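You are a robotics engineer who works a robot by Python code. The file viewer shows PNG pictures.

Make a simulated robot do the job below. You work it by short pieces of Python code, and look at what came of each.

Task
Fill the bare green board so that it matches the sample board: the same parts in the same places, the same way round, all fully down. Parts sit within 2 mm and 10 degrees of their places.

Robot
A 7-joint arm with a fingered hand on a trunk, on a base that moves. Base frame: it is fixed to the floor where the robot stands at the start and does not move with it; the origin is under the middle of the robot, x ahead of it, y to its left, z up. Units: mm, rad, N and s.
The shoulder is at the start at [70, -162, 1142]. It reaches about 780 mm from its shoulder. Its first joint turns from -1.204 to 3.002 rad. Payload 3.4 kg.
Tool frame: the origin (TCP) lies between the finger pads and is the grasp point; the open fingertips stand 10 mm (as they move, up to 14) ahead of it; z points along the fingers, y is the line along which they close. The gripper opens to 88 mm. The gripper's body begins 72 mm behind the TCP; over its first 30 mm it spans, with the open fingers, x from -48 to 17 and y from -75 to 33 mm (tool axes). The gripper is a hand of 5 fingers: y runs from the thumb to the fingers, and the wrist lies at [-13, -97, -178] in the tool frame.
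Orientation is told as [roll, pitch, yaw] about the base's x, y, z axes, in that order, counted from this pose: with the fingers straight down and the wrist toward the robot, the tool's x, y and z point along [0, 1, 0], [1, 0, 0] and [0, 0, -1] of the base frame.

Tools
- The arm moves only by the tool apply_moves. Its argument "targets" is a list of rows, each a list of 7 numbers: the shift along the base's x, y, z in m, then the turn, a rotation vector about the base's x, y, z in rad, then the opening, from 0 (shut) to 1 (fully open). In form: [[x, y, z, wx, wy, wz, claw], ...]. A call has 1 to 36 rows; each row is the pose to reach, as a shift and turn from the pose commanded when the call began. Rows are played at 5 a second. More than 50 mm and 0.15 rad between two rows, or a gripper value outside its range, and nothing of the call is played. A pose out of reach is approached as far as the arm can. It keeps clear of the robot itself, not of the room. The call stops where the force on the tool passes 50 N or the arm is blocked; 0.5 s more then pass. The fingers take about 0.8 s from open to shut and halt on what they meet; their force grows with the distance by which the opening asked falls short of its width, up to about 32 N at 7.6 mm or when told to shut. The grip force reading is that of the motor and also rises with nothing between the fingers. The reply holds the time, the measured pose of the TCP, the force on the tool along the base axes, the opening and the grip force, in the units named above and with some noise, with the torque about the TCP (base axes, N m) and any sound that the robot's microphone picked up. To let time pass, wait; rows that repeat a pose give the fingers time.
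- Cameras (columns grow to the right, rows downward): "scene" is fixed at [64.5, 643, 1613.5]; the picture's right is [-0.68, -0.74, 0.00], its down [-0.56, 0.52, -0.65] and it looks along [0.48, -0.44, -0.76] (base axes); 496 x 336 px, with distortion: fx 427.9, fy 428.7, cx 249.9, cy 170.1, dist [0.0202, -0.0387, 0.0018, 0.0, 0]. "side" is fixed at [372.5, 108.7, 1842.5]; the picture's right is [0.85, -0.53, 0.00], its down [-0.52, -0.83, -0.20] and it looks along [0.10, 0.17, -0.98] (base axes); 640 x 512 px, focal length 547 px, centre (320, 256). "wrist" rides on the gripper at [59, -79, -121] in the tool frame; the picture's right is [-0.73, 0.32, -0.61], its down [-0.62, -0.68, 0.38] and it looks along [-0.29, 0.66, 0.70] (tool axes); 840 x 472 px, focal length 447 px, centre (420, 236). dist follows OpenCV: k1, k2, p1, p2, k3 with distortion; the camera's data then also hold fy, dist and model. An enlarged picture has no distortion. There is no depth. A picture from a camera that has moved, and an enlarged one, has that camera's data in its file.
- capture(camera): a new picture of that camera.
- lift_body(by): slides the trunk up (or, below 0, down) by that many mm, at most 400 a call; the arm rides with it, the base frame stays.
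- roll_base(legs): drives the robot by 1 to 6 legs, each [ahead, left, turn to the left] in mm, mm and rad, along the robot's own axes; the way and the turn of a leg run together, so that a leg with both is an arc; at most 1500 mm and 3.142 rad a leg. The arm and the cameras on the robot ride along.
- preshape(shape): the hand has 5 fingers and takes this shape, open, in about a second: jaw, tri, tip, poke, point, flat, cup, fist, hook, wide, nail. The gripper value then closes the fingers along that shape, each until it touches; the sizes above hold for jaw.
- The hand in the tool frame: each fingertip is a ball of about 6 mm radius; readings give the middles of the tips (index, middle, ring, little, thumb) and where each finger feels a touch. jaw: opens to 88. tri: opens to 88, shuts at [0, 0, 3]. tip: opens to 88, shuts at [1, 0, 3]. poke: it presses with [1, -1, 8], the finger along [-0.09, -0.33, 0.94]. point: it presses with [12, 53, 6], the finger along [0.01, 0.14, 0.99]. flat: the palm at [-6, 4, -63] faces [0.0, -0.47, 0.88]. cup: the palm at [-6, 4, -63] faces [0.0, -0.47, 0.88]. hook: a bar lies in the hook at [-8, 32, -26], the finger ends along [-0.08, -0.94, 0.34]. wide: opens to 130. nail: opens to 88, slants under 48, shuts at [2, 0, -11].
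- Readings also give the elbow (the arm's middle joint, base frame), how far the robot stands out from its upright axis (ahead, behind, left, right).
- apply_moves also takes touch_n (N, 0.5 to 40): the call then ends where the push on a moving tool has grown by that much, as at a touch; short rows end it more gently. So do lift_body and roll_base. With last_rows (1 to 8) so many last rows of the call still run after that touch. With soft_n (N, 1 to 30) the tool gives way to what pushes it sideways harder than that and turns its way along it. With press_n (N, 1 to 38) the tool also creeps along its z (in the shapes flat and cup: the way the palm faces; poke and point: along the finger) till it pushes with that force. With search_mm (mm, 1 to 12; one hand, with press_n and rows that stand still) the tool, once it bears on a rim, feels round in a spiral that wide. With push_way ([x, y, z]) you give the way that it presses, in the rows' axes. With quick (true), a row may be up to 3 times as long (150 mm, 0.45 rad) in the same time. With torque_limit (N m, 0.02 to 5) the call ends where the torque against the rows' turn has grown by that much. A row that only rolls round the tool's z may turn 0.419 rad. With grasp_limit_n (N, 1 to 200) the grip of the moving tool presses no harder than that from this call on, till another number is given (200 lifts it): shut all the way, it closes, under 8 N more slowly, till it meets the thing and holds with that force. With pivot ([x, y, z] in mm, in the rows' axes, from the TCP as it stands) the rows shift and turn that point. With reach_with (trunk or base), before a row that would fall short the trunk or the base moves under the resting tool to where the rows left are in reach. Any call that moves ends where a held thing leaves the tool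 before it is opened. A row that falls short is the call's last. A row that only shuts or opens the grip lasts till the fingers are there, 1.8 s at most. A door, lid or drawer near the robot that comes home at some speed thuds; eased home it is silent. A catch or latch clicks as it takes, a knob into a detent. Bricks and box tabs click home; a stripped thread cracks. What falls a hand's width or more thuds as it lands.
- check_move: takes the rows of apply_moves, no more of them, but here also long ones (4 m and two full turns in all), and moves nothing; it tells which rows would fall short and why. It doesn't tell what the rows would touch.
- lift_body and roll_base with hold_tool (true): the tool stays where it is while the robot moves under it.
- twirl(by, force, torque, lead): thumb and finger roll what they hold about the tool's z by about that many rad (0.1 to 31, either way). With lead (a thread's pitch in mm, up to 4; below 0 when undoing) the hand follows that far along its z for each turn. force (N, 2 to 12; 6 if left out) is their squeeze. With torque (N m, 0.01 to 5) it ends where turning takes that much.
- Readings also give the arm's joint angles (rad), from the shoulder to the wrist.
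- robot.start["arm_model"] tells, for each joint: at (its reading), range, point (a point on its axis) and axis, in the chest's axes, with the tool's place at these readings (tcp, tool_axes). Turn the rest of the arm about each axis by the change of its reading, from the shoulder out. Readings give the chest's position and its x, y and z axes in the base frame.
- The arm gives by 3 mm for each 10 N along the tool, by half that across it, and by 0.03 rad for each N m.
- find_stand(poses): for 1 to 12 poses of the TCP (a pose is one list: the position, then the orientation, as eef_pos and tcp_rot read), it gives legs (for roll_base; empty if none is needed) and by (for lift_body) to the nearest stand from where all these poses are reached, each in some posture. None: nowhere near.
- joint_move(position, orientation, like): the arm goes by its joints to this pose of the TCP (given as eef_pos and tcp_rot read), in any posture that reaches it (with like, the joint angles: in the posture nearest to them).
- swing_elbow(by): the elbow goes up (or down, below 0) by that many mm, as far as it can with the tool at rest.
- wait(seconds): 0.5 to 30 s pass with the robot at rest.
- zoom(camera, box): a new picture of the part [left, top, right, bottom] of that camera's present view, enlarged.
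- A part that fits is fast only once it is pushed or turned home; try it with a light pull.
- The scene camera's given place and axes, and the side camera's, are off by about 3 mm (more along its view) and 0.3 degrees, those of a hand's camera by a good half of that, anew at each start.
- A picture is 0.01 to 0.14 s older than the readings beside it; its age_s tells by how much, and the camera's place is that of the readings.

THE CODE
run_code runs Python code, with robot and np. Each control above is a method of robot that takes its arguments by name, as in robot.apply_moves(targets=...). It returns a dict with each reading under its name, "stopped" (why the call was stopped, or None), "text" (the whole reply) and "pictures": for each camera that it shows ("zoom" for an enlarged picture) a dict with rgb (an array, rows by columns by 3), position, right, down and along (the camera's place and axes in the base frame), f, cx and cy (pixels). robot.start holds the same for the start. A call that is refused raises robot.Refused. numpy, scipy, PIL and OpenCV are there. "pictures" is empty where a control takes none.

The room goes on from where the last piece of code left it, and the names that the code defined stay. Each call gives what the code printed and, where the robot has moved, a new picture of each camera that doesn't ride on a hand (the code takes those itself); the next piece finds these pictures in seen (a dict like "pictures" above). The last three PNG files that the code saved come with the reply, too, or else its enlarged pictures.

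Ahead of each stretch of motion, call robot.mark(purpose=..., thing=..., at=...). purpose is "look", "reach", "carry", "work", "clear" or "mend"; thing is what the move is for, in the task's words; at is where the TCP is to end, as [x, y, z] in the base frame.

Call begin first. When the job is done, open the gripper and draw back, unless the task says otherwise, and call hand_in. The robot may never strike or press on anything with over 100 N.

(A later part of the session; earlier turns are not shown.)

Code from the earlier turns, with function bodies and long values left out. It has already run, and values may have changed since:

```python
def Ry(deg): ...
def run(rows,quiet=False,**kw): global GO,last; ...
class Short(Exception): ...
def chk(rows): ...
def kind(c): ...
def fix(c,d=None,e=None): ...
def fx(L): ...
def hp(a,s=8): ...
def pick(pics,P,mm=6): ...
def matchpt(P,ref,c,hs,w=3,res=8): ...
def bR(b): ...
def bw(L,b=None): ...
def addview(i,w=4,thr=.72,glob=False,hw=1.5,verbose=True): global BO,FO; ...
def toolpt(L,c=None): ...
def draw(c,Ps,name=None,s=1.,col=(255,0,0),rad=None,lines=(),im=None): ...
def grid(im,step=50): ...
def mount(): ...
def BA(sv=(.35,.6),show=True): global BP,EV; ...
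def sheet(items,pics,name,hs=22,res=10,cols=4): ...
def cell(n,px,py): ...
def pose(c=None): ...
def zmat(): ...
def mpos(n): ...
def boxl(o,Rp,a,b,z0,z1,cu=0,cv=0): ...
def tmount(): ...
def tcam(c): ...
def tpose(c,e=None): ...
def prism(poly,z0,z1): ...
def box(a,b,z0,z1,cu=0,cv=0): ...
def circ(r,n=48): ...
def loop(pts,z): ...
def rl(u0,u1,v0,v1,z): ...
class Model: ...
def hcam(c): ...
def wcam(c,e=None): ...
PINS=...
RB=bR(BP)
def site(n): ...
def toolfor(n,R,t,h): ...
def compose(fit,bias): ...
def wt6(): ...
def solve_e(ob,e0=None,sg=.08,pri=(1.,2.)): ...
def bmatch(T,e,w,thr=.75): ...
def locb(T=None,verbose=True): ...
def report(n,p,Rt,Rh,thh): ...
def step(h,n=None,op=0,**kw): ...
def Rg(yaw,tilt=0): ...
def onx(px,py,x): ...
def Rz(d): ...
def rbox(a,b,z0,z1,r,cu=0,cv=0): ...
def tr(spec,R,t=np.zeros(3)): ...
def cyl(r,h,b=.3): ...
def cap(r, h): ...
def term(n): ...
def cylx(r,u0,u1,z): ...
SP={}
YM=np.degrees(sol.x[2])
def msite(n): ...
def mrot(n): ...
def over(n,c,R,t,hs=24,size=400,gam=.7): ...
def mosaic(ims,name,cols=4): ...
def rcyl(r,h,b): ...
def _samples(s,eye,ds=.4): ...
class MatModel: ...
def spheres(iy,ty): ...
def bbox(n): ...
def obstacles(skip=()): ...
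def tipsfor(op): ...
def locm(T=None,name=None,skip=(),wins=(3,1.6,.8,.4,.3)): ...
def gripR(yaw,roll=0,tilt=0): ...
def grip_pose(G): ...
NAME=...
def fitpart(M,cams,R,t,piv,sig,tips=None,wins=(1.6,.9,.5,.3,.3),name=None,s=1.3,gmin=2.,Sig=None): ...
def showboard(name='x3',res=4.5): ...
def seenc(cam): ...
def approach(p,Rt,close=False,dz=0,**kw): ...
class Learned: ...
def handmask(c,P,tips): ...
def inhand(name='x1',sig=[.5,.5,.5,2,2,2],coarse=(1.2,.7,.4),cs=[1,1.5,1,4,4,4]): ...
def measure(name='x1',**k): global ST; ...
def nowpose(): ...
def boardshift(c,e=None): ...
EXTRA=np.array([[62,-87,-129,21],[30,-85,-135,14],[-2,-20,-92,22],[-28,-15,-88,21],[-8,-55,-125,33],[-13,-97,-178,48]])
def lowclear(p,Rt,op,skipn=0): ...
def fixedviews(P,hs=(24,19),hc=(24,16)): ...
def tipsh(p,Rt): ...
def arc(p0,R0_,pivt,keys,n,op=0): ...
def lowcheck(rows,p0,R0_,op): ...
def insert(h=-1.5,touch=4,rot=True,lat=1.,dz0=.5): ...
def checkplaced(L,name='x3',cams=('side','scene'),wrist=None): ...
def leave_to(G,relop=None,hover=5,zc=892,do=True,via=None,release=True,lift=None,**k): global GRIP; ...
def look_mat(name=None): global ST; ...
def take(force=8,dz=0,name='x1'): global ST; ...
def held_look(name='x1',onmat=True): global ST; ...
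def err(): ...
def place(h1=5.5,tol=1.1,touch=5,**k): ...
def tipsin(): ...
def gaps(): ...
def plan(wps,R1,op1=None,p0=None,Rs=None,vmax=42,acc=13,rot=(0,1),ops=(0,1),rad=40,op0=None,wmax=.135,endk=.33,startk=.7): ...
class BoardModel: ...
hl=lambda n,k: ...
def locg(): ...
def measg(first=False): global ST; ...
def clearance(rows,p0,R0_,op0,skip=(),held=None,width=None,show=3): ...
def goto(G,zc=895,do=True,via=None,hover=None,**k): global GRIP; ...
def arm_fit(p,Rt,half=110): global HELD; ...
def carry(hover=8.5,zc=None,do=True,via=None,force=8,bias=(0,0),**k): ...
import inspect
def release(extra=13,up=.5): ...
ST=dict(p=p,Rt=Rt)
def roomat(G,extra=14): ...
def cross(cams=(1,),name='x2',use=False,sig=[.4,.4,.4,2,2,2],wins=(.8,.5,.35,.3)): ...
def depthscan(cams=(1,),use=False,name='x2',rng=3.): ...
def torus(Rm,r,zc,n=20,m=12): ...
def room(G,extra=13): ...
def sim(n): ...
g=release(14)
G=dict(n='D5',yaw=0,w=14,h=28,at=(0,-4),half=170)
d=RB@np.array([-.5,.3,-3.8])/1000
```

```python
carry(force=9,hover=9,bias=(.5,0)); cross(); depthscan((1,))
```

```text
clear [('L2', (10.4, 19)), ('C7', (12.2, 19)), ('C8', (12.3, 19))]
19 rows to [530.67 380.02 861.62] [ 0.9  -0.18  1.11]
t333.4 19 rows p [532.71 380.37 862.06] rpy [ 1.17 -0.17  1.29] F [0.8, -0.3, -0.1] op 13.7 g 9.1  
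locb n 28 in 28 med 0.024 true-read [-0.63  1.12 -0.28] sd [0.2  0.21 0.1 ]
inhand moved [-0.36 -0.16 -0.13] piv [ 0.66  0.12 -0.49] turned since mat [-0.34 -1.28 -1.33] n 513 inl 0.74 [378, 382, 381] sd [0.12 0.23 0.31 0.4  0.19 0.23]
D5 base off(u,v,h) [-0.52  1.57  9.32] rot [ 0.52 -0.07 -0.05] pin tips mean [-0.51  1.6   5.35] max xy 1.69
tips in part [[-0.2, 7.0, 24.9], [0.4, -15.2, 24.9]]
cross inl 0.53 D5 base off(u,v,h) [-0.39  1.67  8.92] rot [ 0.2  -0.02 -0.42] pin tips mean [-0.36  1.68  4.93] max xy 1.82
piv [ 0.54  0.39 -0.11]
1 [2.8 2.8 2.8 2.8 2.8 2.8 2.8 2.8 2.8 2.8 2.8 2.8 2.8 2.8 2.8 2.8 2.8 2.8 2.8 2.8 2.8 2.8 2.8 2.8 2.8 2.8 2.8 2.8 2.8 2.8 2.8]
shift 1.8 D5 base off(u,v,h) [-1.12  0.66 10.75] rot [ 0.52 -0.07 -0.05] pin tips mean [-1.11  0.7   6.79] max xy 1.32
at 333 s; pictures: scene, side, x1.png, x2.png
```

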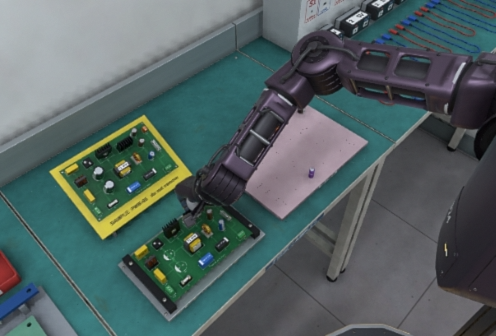

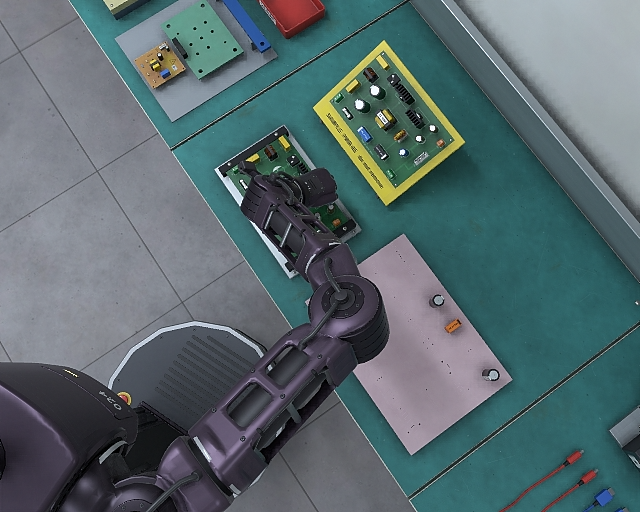

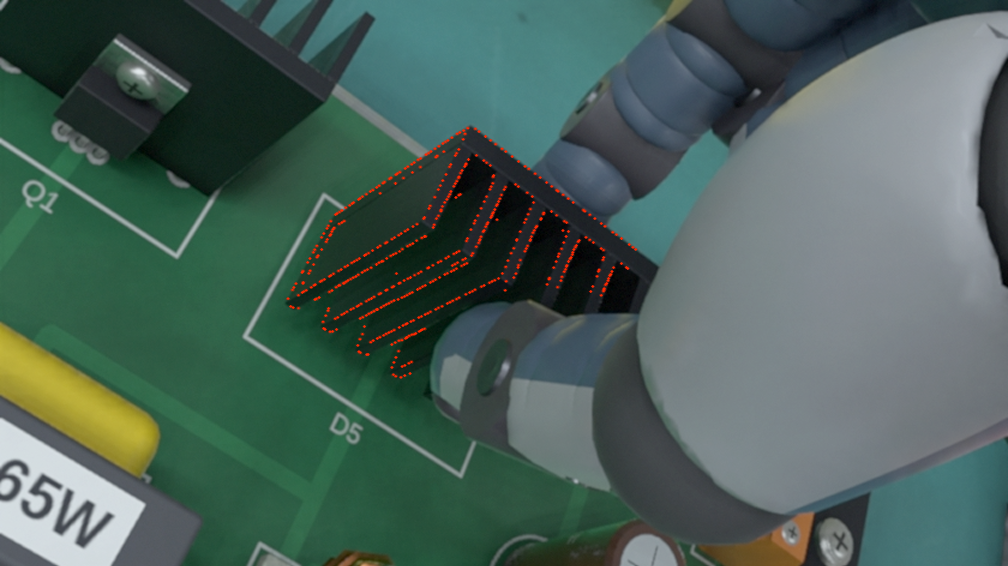

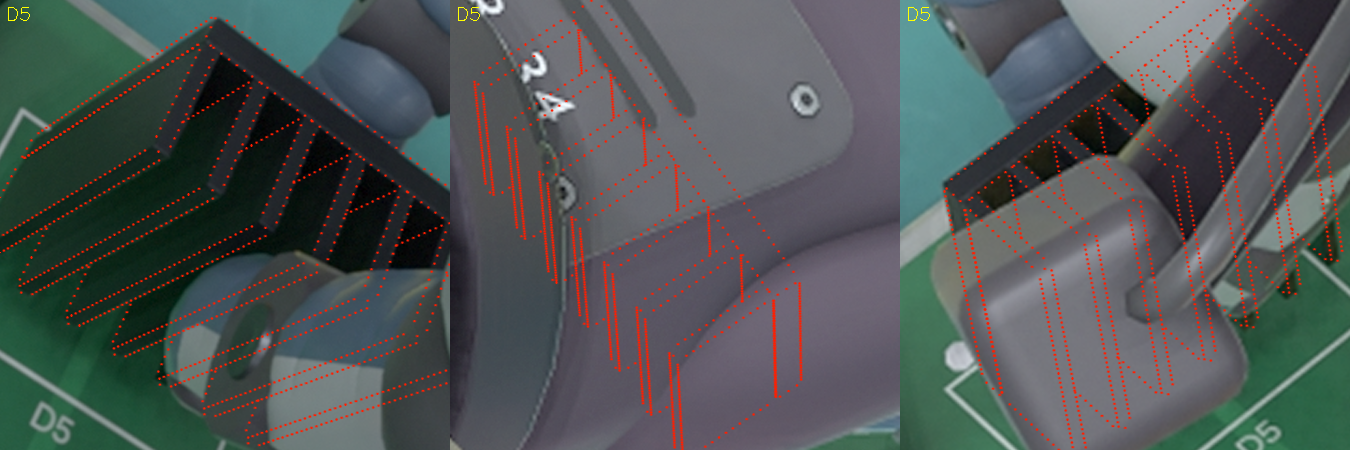

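```python
pb,Rb=toolfor('D5',ST['Rh'],ST['th'],0)
Tv=np.vstack(torus(7.2,5.2,15.2,n=40,m=24))@RB.T+site('L2')
for o in (14,25,27):
    clearance([[0,0,0,0,0,0,o/88]],pb,Rb,o/88,skip=['D5'])
    S=np.r_[spheres(*tipsfor(o/88))[0],EXTRA]; W=S[:,:3]@Rb.T+pb
    print('  ring',(np.linalg.norm(W[:,None]-Tv[None],axis=2)-S[:,3:4]).min().round(1))
place()
```

```text
clear [('L2', (5.5, 1)), ('T1', (15.8, 1)), ('C8', (20.0, 1))]
  ring 9.1
clear [('L2', (0.5, 1)), ('T1', (13.8, 1)), ('C8', (20.3, 1))]
  ring 4.3
clear [('L2', (-0.3, 1)), ('T1', (13.5, 1)), ('C8', (20.4, 1))]
  ring 3.4
t334.2 2 rows p [531.23 379.1  857.25] rpy [0.82 0.23 1.34] F [0.0, 1.2, 0.0] op 13.8 g 8.9  
locb n 27 in 27 med 0.021 true-read [-0.62  1.38 -0.18] sd [0.2 0.2 0.1]
inhand moved [-0.12 -0.09 -0.16] piv [ 0.54  0.04 -0.65] turned since mat [ 0.06 -1.4  -2.23] n 477 inl 0.76 [363, 363, 364] sd [0.12 0.23 0.3  0.34 0.18 0.23]
D5 base off(u,v,h) [ 0.69 -0.43  4.7 ] rot [-0.29 -0.49  0.79] pin tips mean [ 0.67 -0.45  0.68] max xy 0.94
t335.5 5 rows p [530.51 379.99 851.14] rpy [ 1.47 -0.23  0.55] F [-0.1, 1.5, 2.8] op 13.8 g 9.3  
locb n 27 in 27 med 0.021 true-read [0.15 0.78 0.74] sd [0.19 0.2  0.1 ]
inhand moved [ 0.02  0.26 -0.29] piv [ 0.56  0.3  -0.94] turned since mat [ 0.06 -1.58 -2.17] n 481 inl 0.65 [312, 313, 313] sd [0.13 0.24 0.31 0.39 0.18 0.28]
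D5 base off(u,v,h) [ 0.25  0.14 -0.15] rot [ 0.22 -0.04 -0.02] pin tips mean [ 0.25  0.16 -4.14] max xy 0.30
at 336 s; pictures: scene, side, x1.png
```

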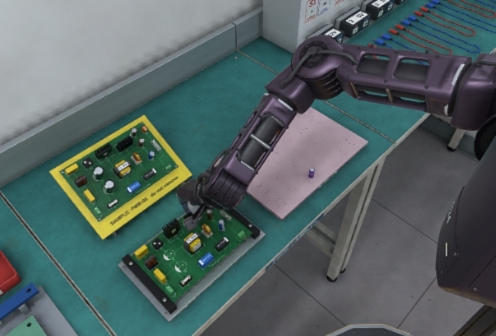

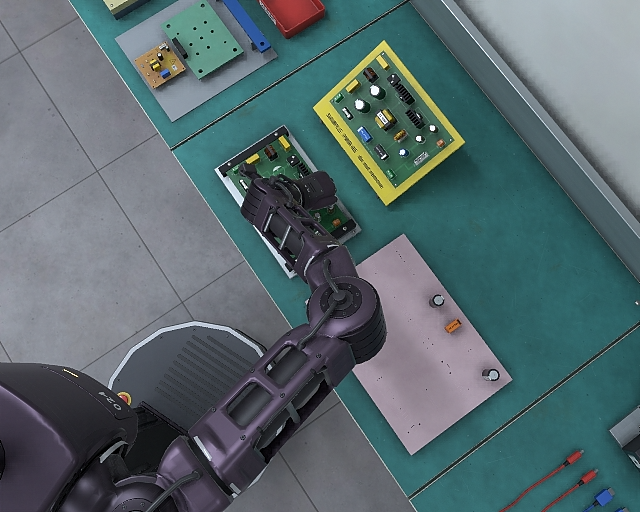

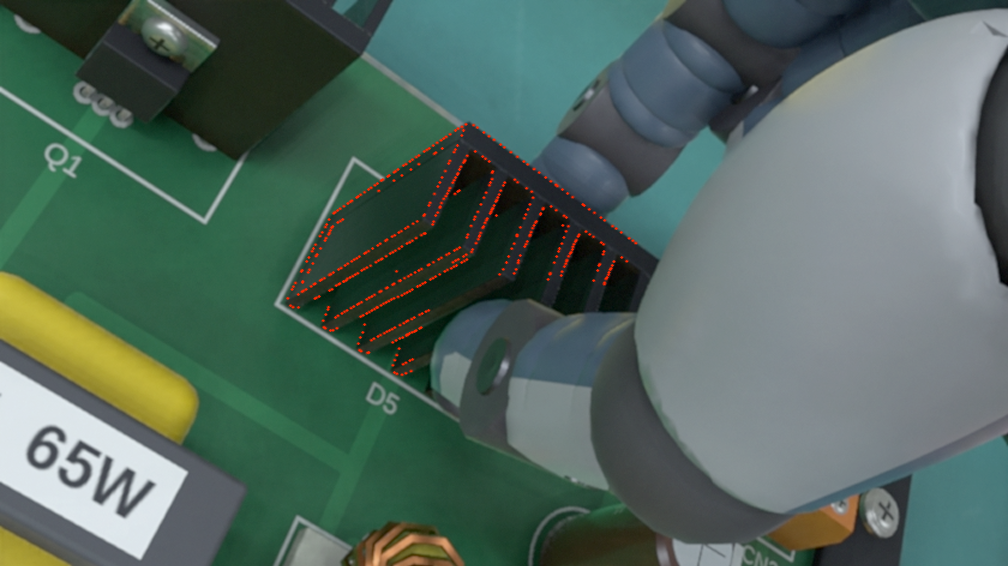

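```python
g=release(11); assert g>1.5
for y in (68,72,75): room(dict(n='C1',yaw=y,w=22,h=29))
G=dict(n='C1',yaw=72,w=22,h=29,half=170)
rows=goto(G,zc=905,do=False)
pt,Rt=grip_pose(G); d=(pt-ST['p'])/1000; r=list(rows[-1]); r[:3]=[float(x) for x in d]; print(chk(rows+[r]))
```

```text
released: op 25.4 gaps index 5.2 thumb 5.8 touch None F [-0.4, 0.1, -0.4]
C1 yaw 68 -> -22  [('orange relay', (71.3, 1))]  [('Q1', (4.5, 1)), ('BR1', (15.1, 1))]  [0.31 0.35 0.2  0.2 ]
C1 yaw 72 -> -18  [('orange relay', (70.7, 1))]  [('Q1', (6.2, 1)), ('BR1', (14.9, 1))]  [0.21 0.29 0.22 0.2 ]
C1 yaw 75 -> -15  [('orange relay', (70.3, 1))]  [('Q1', (7.5, 1)), ('BR1', (14.8, 1))]  [-1.    0.24  0.23  0.23]
clear [('L2', (0.6, 1)), ('T1', (13.6, 1)), ('C8', (20.5, 1))]
at grip clear [('orange relay', (70.7, 1))]
every row is in reach
fingertips at the last pose, as now bent (base frame): [[632.0, -50.0, 840.0], [633.0, -71.0, 886.0], [646.0, -78.0, 892.0], [654.0, -82.0, 897.0], [622.0, -85.0, 840.0]]
at 337 s; pictures: scene, side
```

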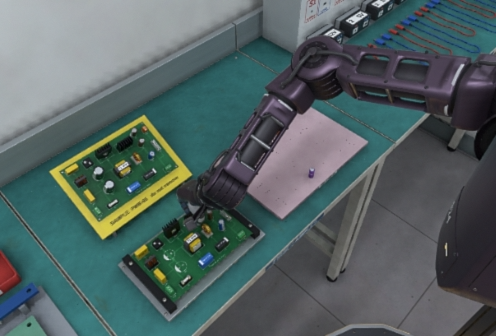

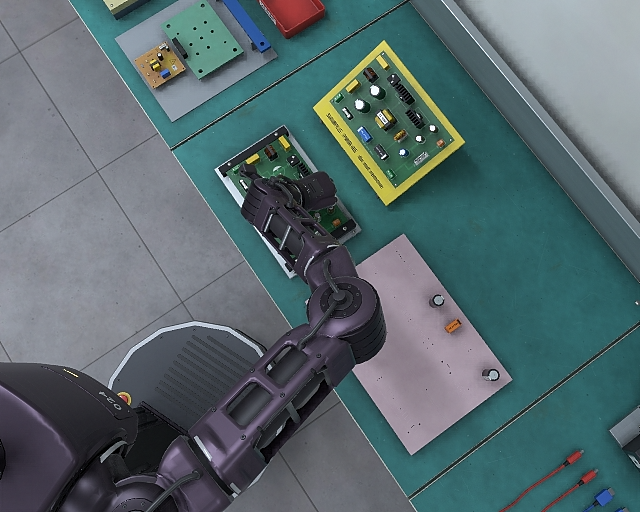

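```python
for n in ('C1','C2'):
    D=np.array([p for e in SP[n][1] for p in e]); k=(np.hypot(D[:,0],D[:,1])>9.5)&(D[:,2]<30); s=D[k].mean(0); print(n,'stripe board',s.round(1),'mat',(Ry(-YM)@mrot(n)@s).round(1),PINS[n])
```

```text
C1 stripe board [-11.   0.   1.] mat [ -1.1 -11.   -1. ] [(-5, 0), (5, 0)]
C2 stripe board [-11.   0.   1.] mat [ 1.1 11.  -1. ] [(-5, 0), (5, 0)]
at 337 s; pictures: none, as the robot has not moved
```

```python
G=dict(n='C1',yaw=71,w=22,h=28.5,half=170)
goto(G,zc=905,minc=.3)
```

```text
clear [('L2', (0.6, 1)), ('T1', (13.6, 1)), ('C8', (20.5, 1))]
at grip clear [('orange relay', (70.7, 1))]
t341.3 20 rows p [628.7  -68.91 855.53] rpy [ 0.   -0.02 73.4 ] F [0.3, -0.3, 0.2] op 32.1 g 0.1  
locm n 404 inl 0.75 true-read [-0.05  1.2  -0.12] sd [0.3  0.18 0.17]
to go (tool) [ 1.24 -0.12 13.18] [-0.1   0.01  0.38]
model vs map [-0.08  0.04  0.13] n 557 inl 0.73
at 341 s; pictures: scene, side, x2.png
```

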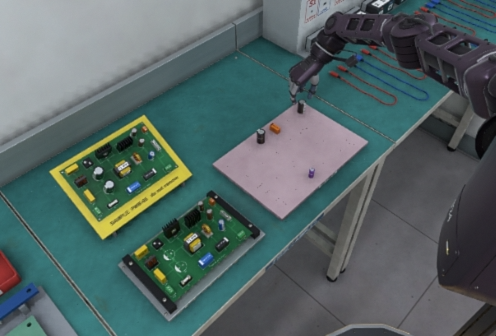

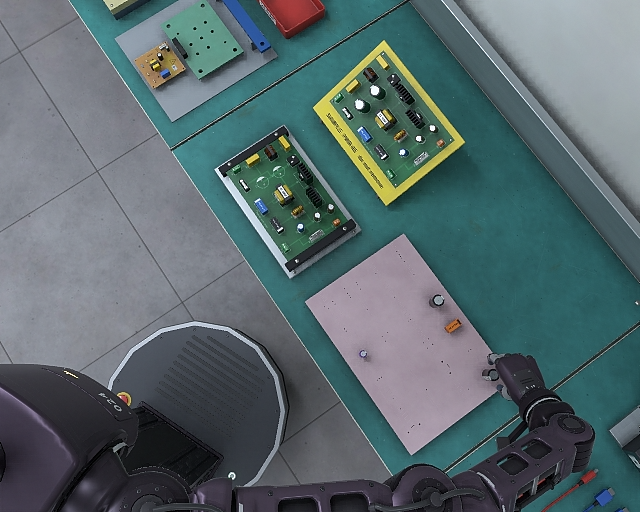

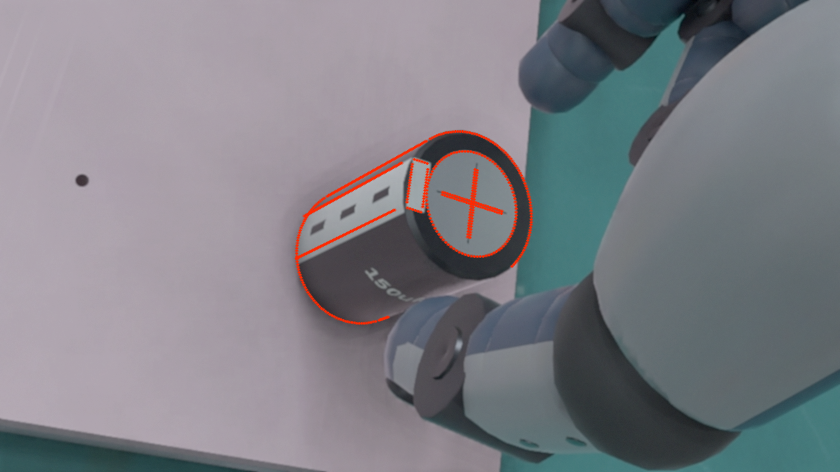

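```python
exec(inspect.getsource(take).replace("name='x1'):","name='x1',dx=0):").replace("pt=pt+[0,0,dz];","pt=pt+[0,0,dz]+Rg_[:,0]*dx;"))
take(force=8,dx=.6)
```

```text
t344.3 5 rows p [625.86 -68.88 841.68] rpy [ 0.16  0.04 73.97] F [0.5, 0.7, -0.2] op 19.1 g 7.8  
locm n 63 inl 0.79 true-read [-0.04 -0.47  0.11] sd [0.39 0.29 0.43]
inhand moved [-0.36 -0.94 -0.15] piv [-1.09  0.34  1.81] turned since mat [ 0.75 -0.35 -2.58] n 655 inl 0.94 [173, 289, 617] sd [0.1  0.16 0.24 0.16 0.12 0.25]
tips in part [[3.7, 14.1, 27.2], [-5.9, -12.9, 28.1]] touch in part [[2.1, 12.3, 27.5], [-4.0, -8.8, 27.6]]
at 344 s; pictures: scene, side, x1.png
```

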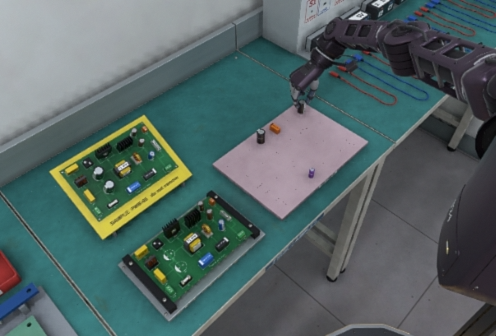

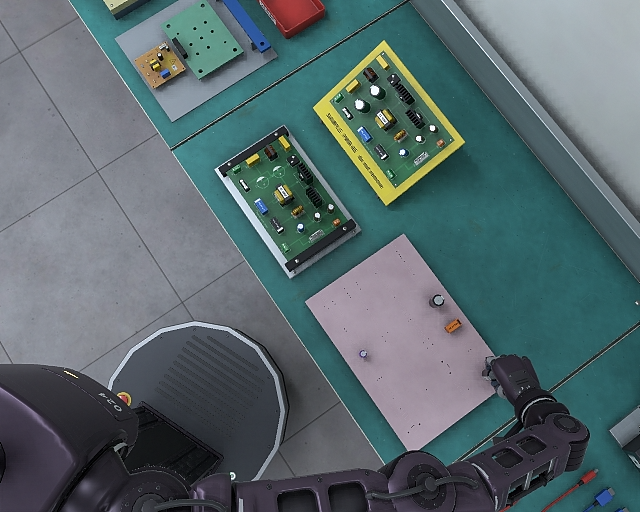

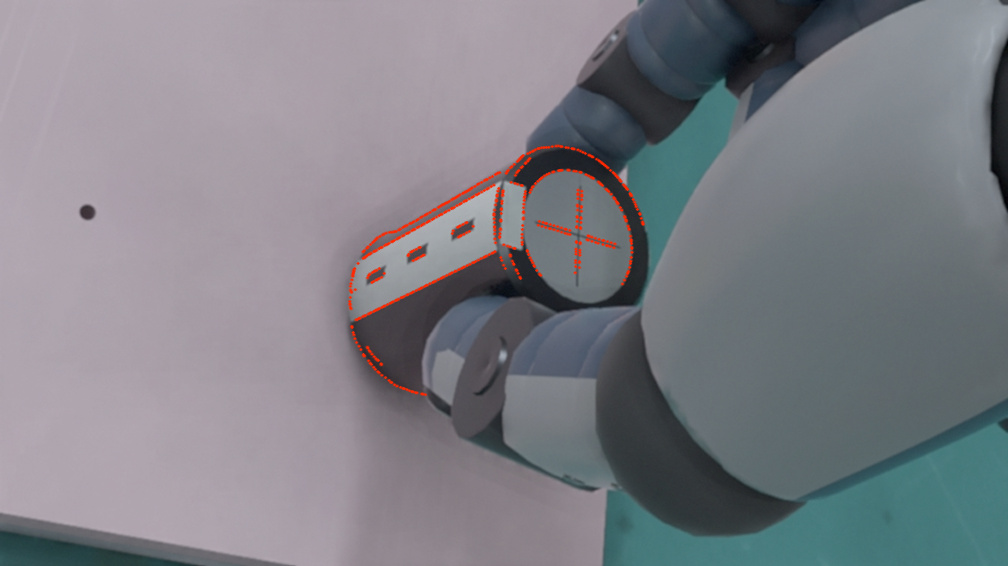

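```python
carry(force=8,zc=908,bias=(.5,0)); cross(); depthscan((1,))
```

```text
clear [('Q1', (12.2, 23)), ('BR1', (15.6, 23)), ('L1', (15.8, 23))]
23 rows to [502.77 466.83 863.8 ] [  0.36  -0.75 -18.88]
t350.1 23 rows p [502.65 469.78 864.28] rpy [  0.25  -0.38 -18.76] F [0.6, 0.3, -0.4] op 17.3 g 7.9  
locb n 23 in 23 med 0.028 true-read [0.13 0.41 0.01] sd [0.24 0.23 0.09]
inhand moved [ 0.13 -0.42  0.42] piv [-0.95 -0.08  2.23] turned since mat [ 1.39  0.87 -1.36] n 633 inl 0.87 [552, 550, 552] sd [0.11 0.17 0.25 0.19 0.16 0.29]
C1 base off(u,v,h) [-3.82 -0.44  8.58] rot [-0.54  1.41 -1.17] pin tips mean [-3.92 -0.47  4.58] max xy 3.97
tips in part [[4.6, 14.7, 28.3], [-6.9, -12.6, 28.6]]
cross inl 0.65 C1 base off(u,v,h) [-3.8  -0.49  8.71] rot [-0.6   1.18 -1.16] pin tips mean [-3.88 -0.53  4.71] max xy 3.94
piv [-0.87 -0.13  2.09]
1 [2.2 2.2 2.2 2.2 2.3 2.3 2.4 2.4 2.3 2.3 2.2 2.2 2.3 2.3 2.3 2.3 2.3 2.2 2.2 2.2 2.2 2.3 2.3 2.2 2.1 2.1 2.  1.9 1.9 1.9 1.8]
shift -1.6 C1 base off(u,v,h) [-3.03  0.09  7.29] rot [-0.54  1.41 -1.17] pin tips mean [-3.12  0.05  3.29] max xy 3.13
at 350 s; pictures: scene, side, x1.png, x2.png
```

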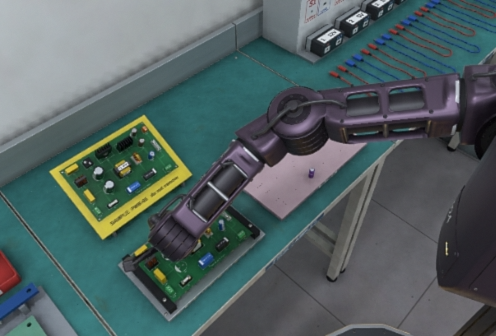

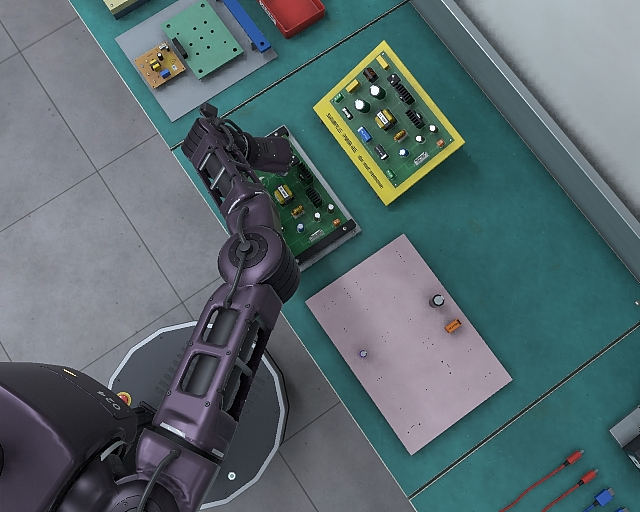

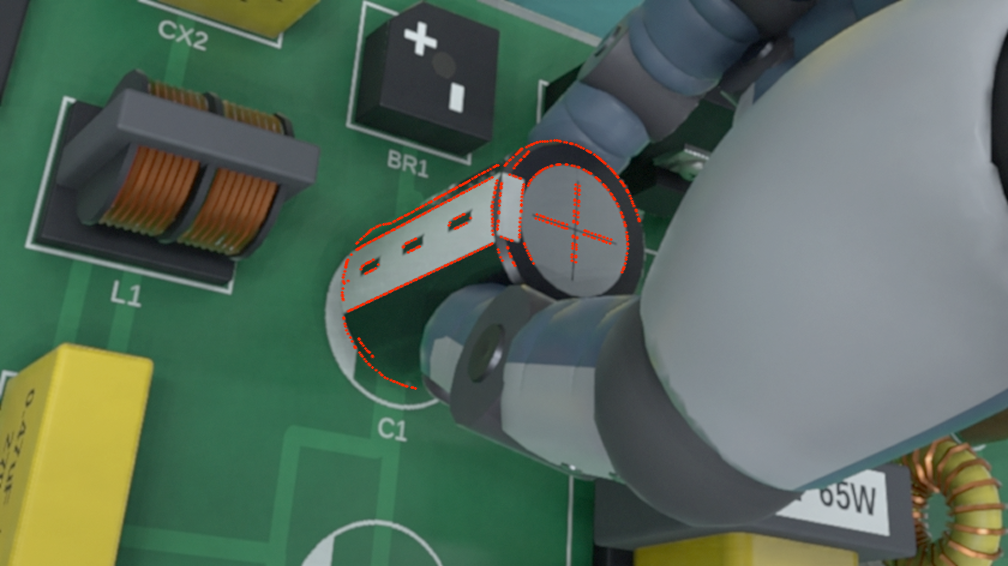

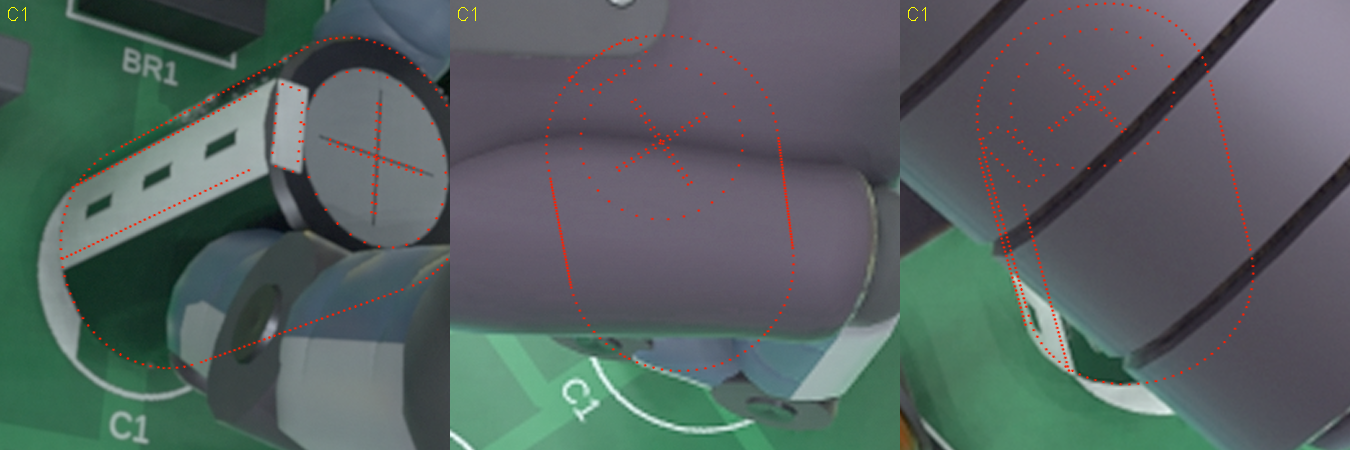

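```python
place()
```

```text
t350.9 2 rows p [503.52 465.79 861.55] rpy [ -0.9   -1.64 -17.39] F [0.0, -0.6, -0.8] op 17.2 g 8.4  
locb n 24 in 24 med 0.036 true-read [ 0.16  0.68 -0.41] sd [0.23 0.22 0.08]
inhand moved [ 0.19 -0.13  0.16] piv [-0.77 -0.21  2.39] turned since mat [ 1.6   1.06 -0.42] n 631 inl 0.84 [533, 532, 532] sd [0.11 0.17 0.25 0.19 0.16 0.29]
C1 base off(u,v,h) [0.4  0.54 5.27] rot [ 0.01  0.16 -0.84] pin tips mean [0.39 0.54 1.27] max xy 0.73
t352.2 5 rows p [503.31 465.84 854.61] rpy [ -0.93  -1.58 -17.02] F [1.4, 1.9, 4.1] op 16.9 g 7.8  
locb n 22 in 22 med 0.025 true-read [-0.31  0.99  0.41] sd [0.22 0.21 0.08]
inhand moved [-0.04  0.41 -0.43] piv [-0.81  0.2   1.96] turned since mat [ 1.6   0.97 -1.34] n 640 inl 0.85 [542, 542, 544] sd [0.11 0.17 0.25 0.2  0.17 0.3 ]
C1 base off(u,v,h) [ 0.22  0.24 -0.42] rot [-0.01  0.08  0.62] pin tips mean [ 0.21  0.24 -4.42] max xy 0.36
at 352 s; pictures: scene, side, x1.png
```

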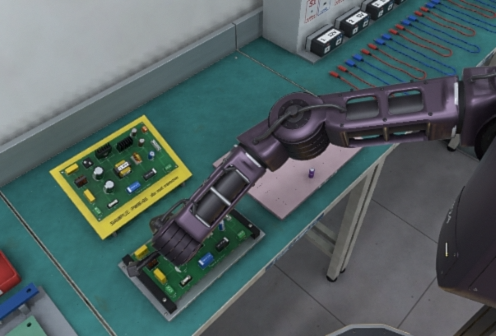

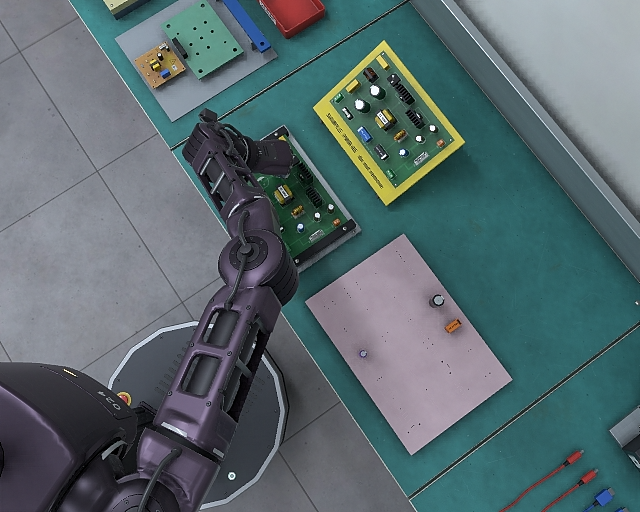

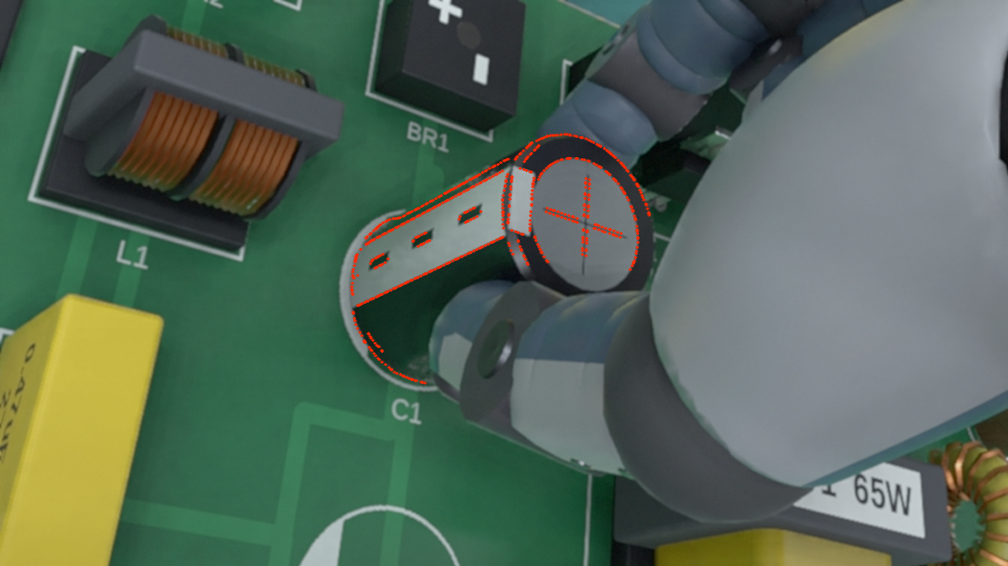

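```python
cl=clearance([[0,0,0,0,0,0,35/88],[0,0,.03,0,0,0,35/88]],ST['p'],ST['Rt'],35/88,skip=['C1']); assert cl>1.5
g=release(13); assert g>1.5
for y in (-42,-38,-34): room(dict(n='C2',yaw=y,w=22,h=28.5))
G=dict(n='C2',yaw=-38,w=22,h=28.5,half=170)
goto(G,zc=905)
```

```text
clear [('Q1', (6.6, 1)), ('BR1', (14.3, 1)), ('L1', (20.7, 1))]
released: op 34.3 gaps index 5.9 thumb 6.2 touch None F [0.2, 0.8, -0.2]
C2 yaw -42 -> 48  [('orange relay', (27.8, 1))]  [('C1', (10.7, 1)), ('K1', (11.4, 1))]  [0.27 0.21 0.61 0.57]
C2 yaw -38 -> 52  [('orange relay', (29.1, 1))]  [('K1', (11.5, 1)), ('C1', (12.6, 1))]  [0.3  0.21 0.63 0.61]
C2 yaw -34 -> 56  [('orange relay', (30.5, 1))]  [('K1', (11.7, 1)), ('T1', (11.8, 1))]  [0.31 0.25 0.68 0.63]
clear [('Q1', (6.9, 1)), ('BR1', (15.6, 1)), ('L1', (20.9, 1))]
at grip clear [('orange relay', (29.1, 1))]
t358.1 18 rows p [617.08  93.06 856.96] rpy [ -0.1    0.18 -34.94] F [0.7, -0.4, -0.3] op 34.3 g 0.0  
locm n 237 inl 0.81 true-read [ 1.03 -0.63 -1.08] sd [0.29 0.32 0.18]
to go (tool) [ 1.09  1.17 13.64] [-0.01 -0.18 -0.27]
model vs map [ 0.   -0.02 -0.01] n 503 inl 0.80
at 358 s; pictures: scene, side, x2.png
```

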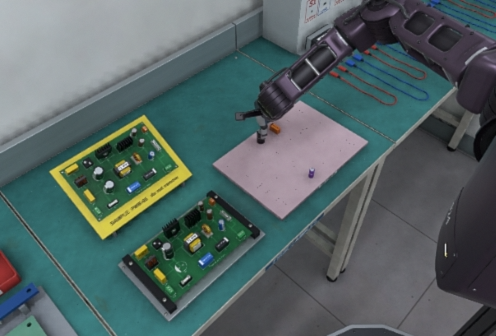

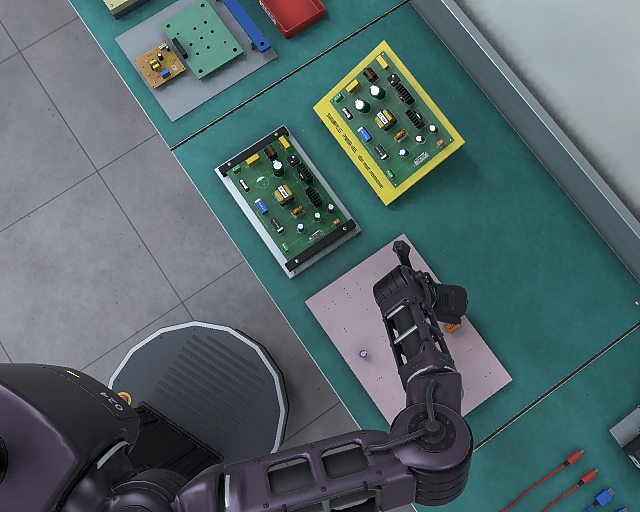

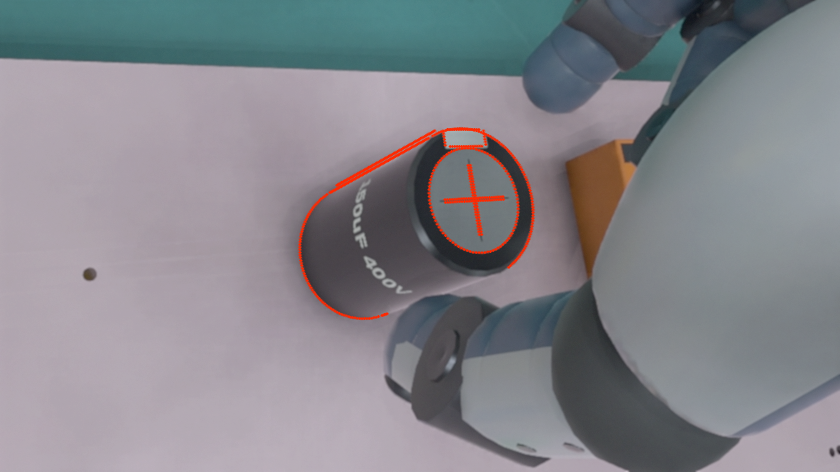

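```python
take(force=8,dx=.2)
```

```text
t360.3 5 rows p [618.83  92.86 841.  ] rpy [ -0.27  -0.23 -35.34] F [-0.7, 0.4, 0.1] op 18.4 g 8.2  
locm n 29 inl 1.00 true-read [ 0.59 -0.22  0.27] sd [0.32 0.32 0.48]
inhand moved [ 0.01 -0.47  0.21] piv [ 0.46 -1.29  1.65] turned since mat [0.19 0.23 0.32] n 532 inl 0.95 [503, 502, 502] sd [0.09 0.15 0.22 0.16 0.12 0.55]
tips in part [[-12.3, 9.2, 26.5], [11.0, -10.3, 27.9]] touch in part [[-9.6, 5.9, 26.7], [8.7, -6.9, 28.2]]
at 360 s; pictures: scene, side, x1.png
```

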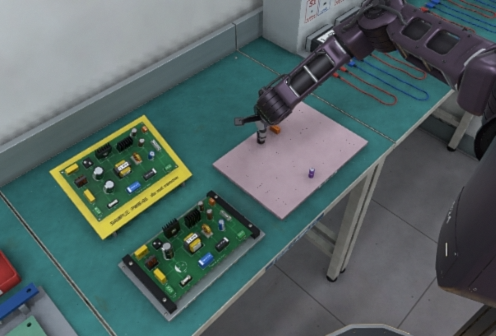

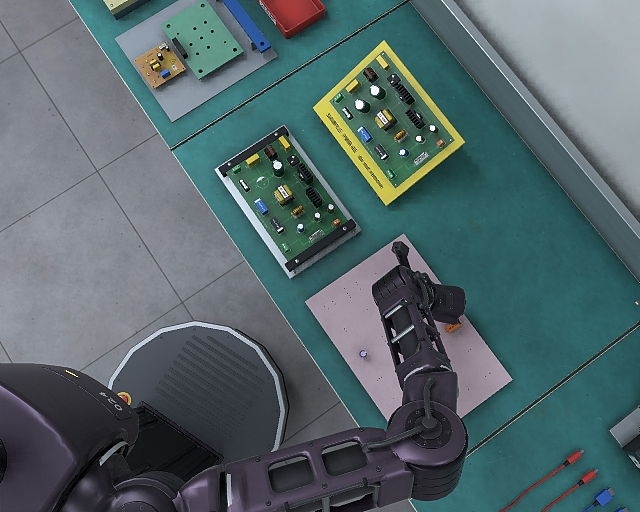

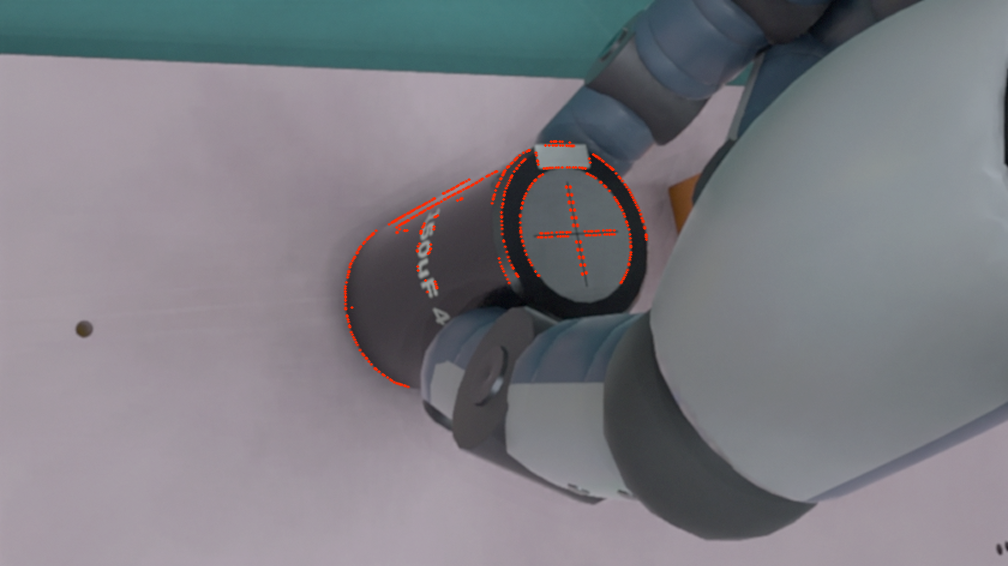

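```python
carry(force=8,zc=908,bias=(.8,0)); cross(); depthscan((1,))
```

```text
clear [('C1', (13.0, 22)), ('T1', (14.5, 22)), ('F1', (17.2, 22))]
22 rows to [465.96 464.36 863.65] [-0.23 -0.19 55.03]
t365.2 22 rows p [467.42 464.86 863.17] rpy [ 0.13 -0.15 55.08] F [0.2, -0.3, 0.7] op 17.4 g 7.6  
locb n 17 in 17 med 0.017 true-read [-0.73  0.24 -0.03] sd [0.25 0.27 0.11]
inhand moved [ 0.07 -0.11 -0.09] piv [ 0.53 -1.39  1.56] turned since mat [ 0.59 -0.03 -0.47] n 527 inl 0.80 [422, 422, 423] sd [0.1  0.16 0.24 0.22 0.14 0.52]
C2 base off(u,v,h) [0.26 0.45 8.09] rot [-0.37 -0.27  0.83] pin tips mean [0.28 0.42 4.09] max xy 0.56
tips in part [[-11.5, 8.8, 27.9], [12.3, -8.7, 28.2]]
cross inl 0.64 C2 base off(u,v,h) [0.35 0.27 8.45] rot [-0.29 -0.25  1.09] pin tips mean [0.37 0.25 4.45] max xy 0.51
piv [ 0.64 -1.61  1.2 ]
1 [3.3 3.5 3.6 3.7 3.8 3.9 4.  4.2 4.4 4.7 4.8 5.1 5.2 5.3 5.5 5.7 5.9 6.2 6.2 6.1 5.9 5.7 5.8 6.1 6.2 6.1 5.9 5.6 5.3 4.9 4.8]
shift 0.6 C2 base off(u,v,h) [0.36 0.11 8.57] rot [-0.37 -0.27  0.83] pin tips mean [0.38 0.08 4.57] max xy 0.41
at 365 s; pictures: scene, side, x1.png, x2.png
```

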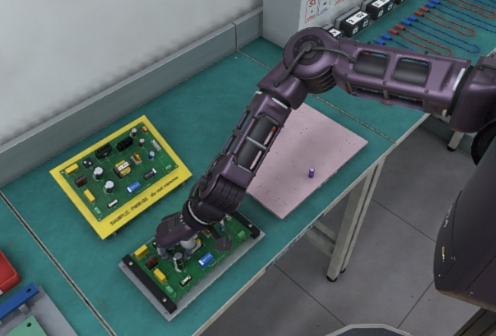

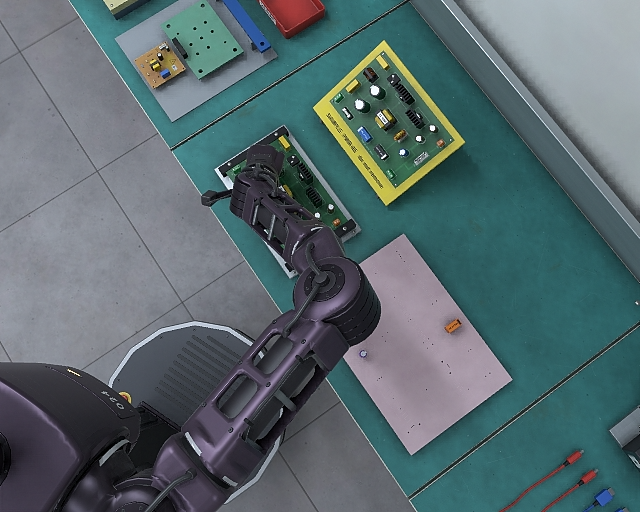

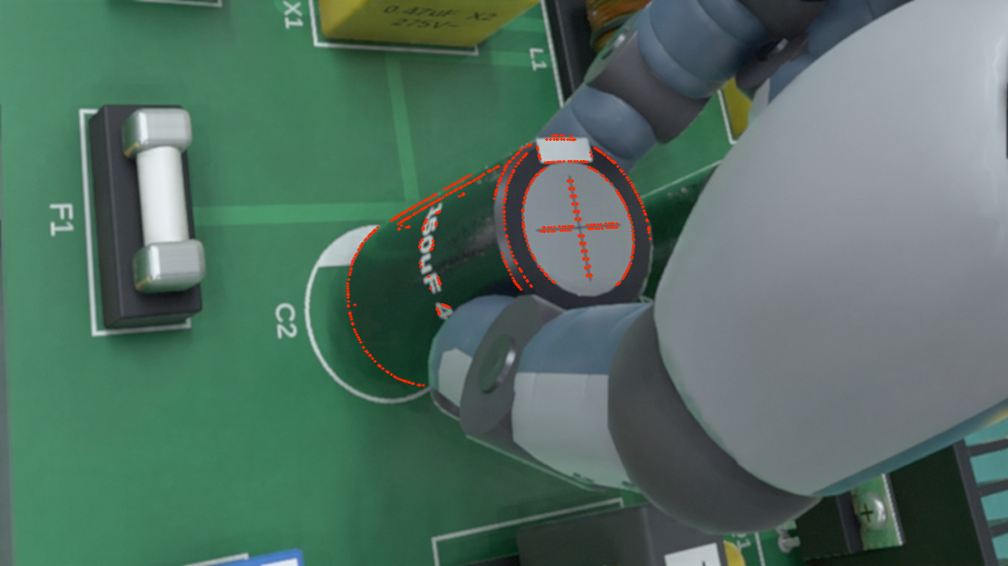

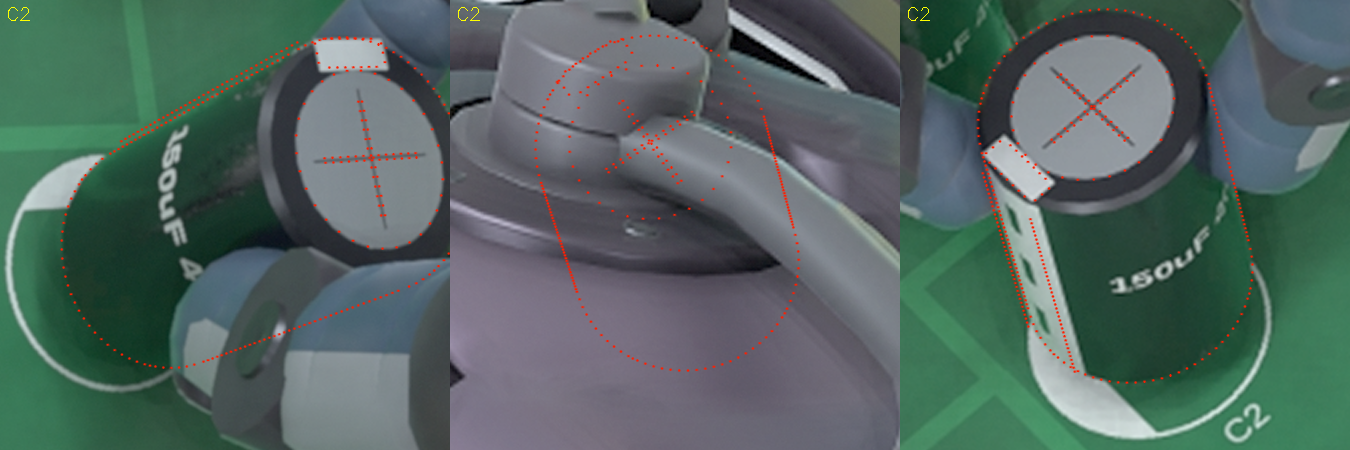

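```python
cross(use=True); place()
```

```text
cross inl 0.64 C2 base off(u,v,h) [0.35 0.27 8.45] rot [-0.29 -0.25  1.08] pin tips mean [0.37 0.25 4.45] max xy 0.51
piv [ 0.64 -1.61  1.2 ]
t365.8 2 rows p [467.81 464.75 860.58] rpy [ 0.12 -0.58 54.08] F [0.2, 0.1, -0.4] op 17.4 g 8.0  
locb n 17 in 17 med 0.016 true-read [-1.21  0.02  0.44] sd [0.24 0.27 0.11]
inhand moved [0.02 0.09 0.13] piv [ 0.66 -1.52  1.33] turned since mat [ 0.39  0.14 -0.71] n 521 inl 0.80 [415, 415, 415] sd [0.1  0.15 0.23 0.24 0.2  0.51]
C2 base off(u,v,h) [0.28 0.28 6.19] rot [-0.11  0.33  0.11] pin tips mean [0.26 0.28 2.19] max xy 0.38
t367.3 5 rows p [464.97 465.37 859.21] rpy [-0.32 -0.49 54.04] F [0.3, 0.6, 1.8] op 17.9 g 8.0 STOP stopped in row 5: the force on the tool changed by as much as was asked; the commanded pose now lies on the row's line, as far along as the tool got
locb n 16 in 16 med 0.014 true-read [-0.08  0.46 -0.94] sd [0.24 0.26 0.11]
inhand moved [ 0.35  0.26 -0.21] piv [ 1.01 -1.27  1.12] turned since mat [ 0.17 -0.24  1.47] n 535 inl 0.80 [427, 425, 427] sd [0.1  0.17 0.24 0.27 0.15 0.49]
C2 base off(u,v,h) [-1.06 -1.12  3.65] rot [ 0.63 -0.06 -2.1 ] pin tips mean [-1.06 -1.08 -0.35] max xy 1.65
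at 367 s; pictures: scene, side, x2.png, x1.png
```

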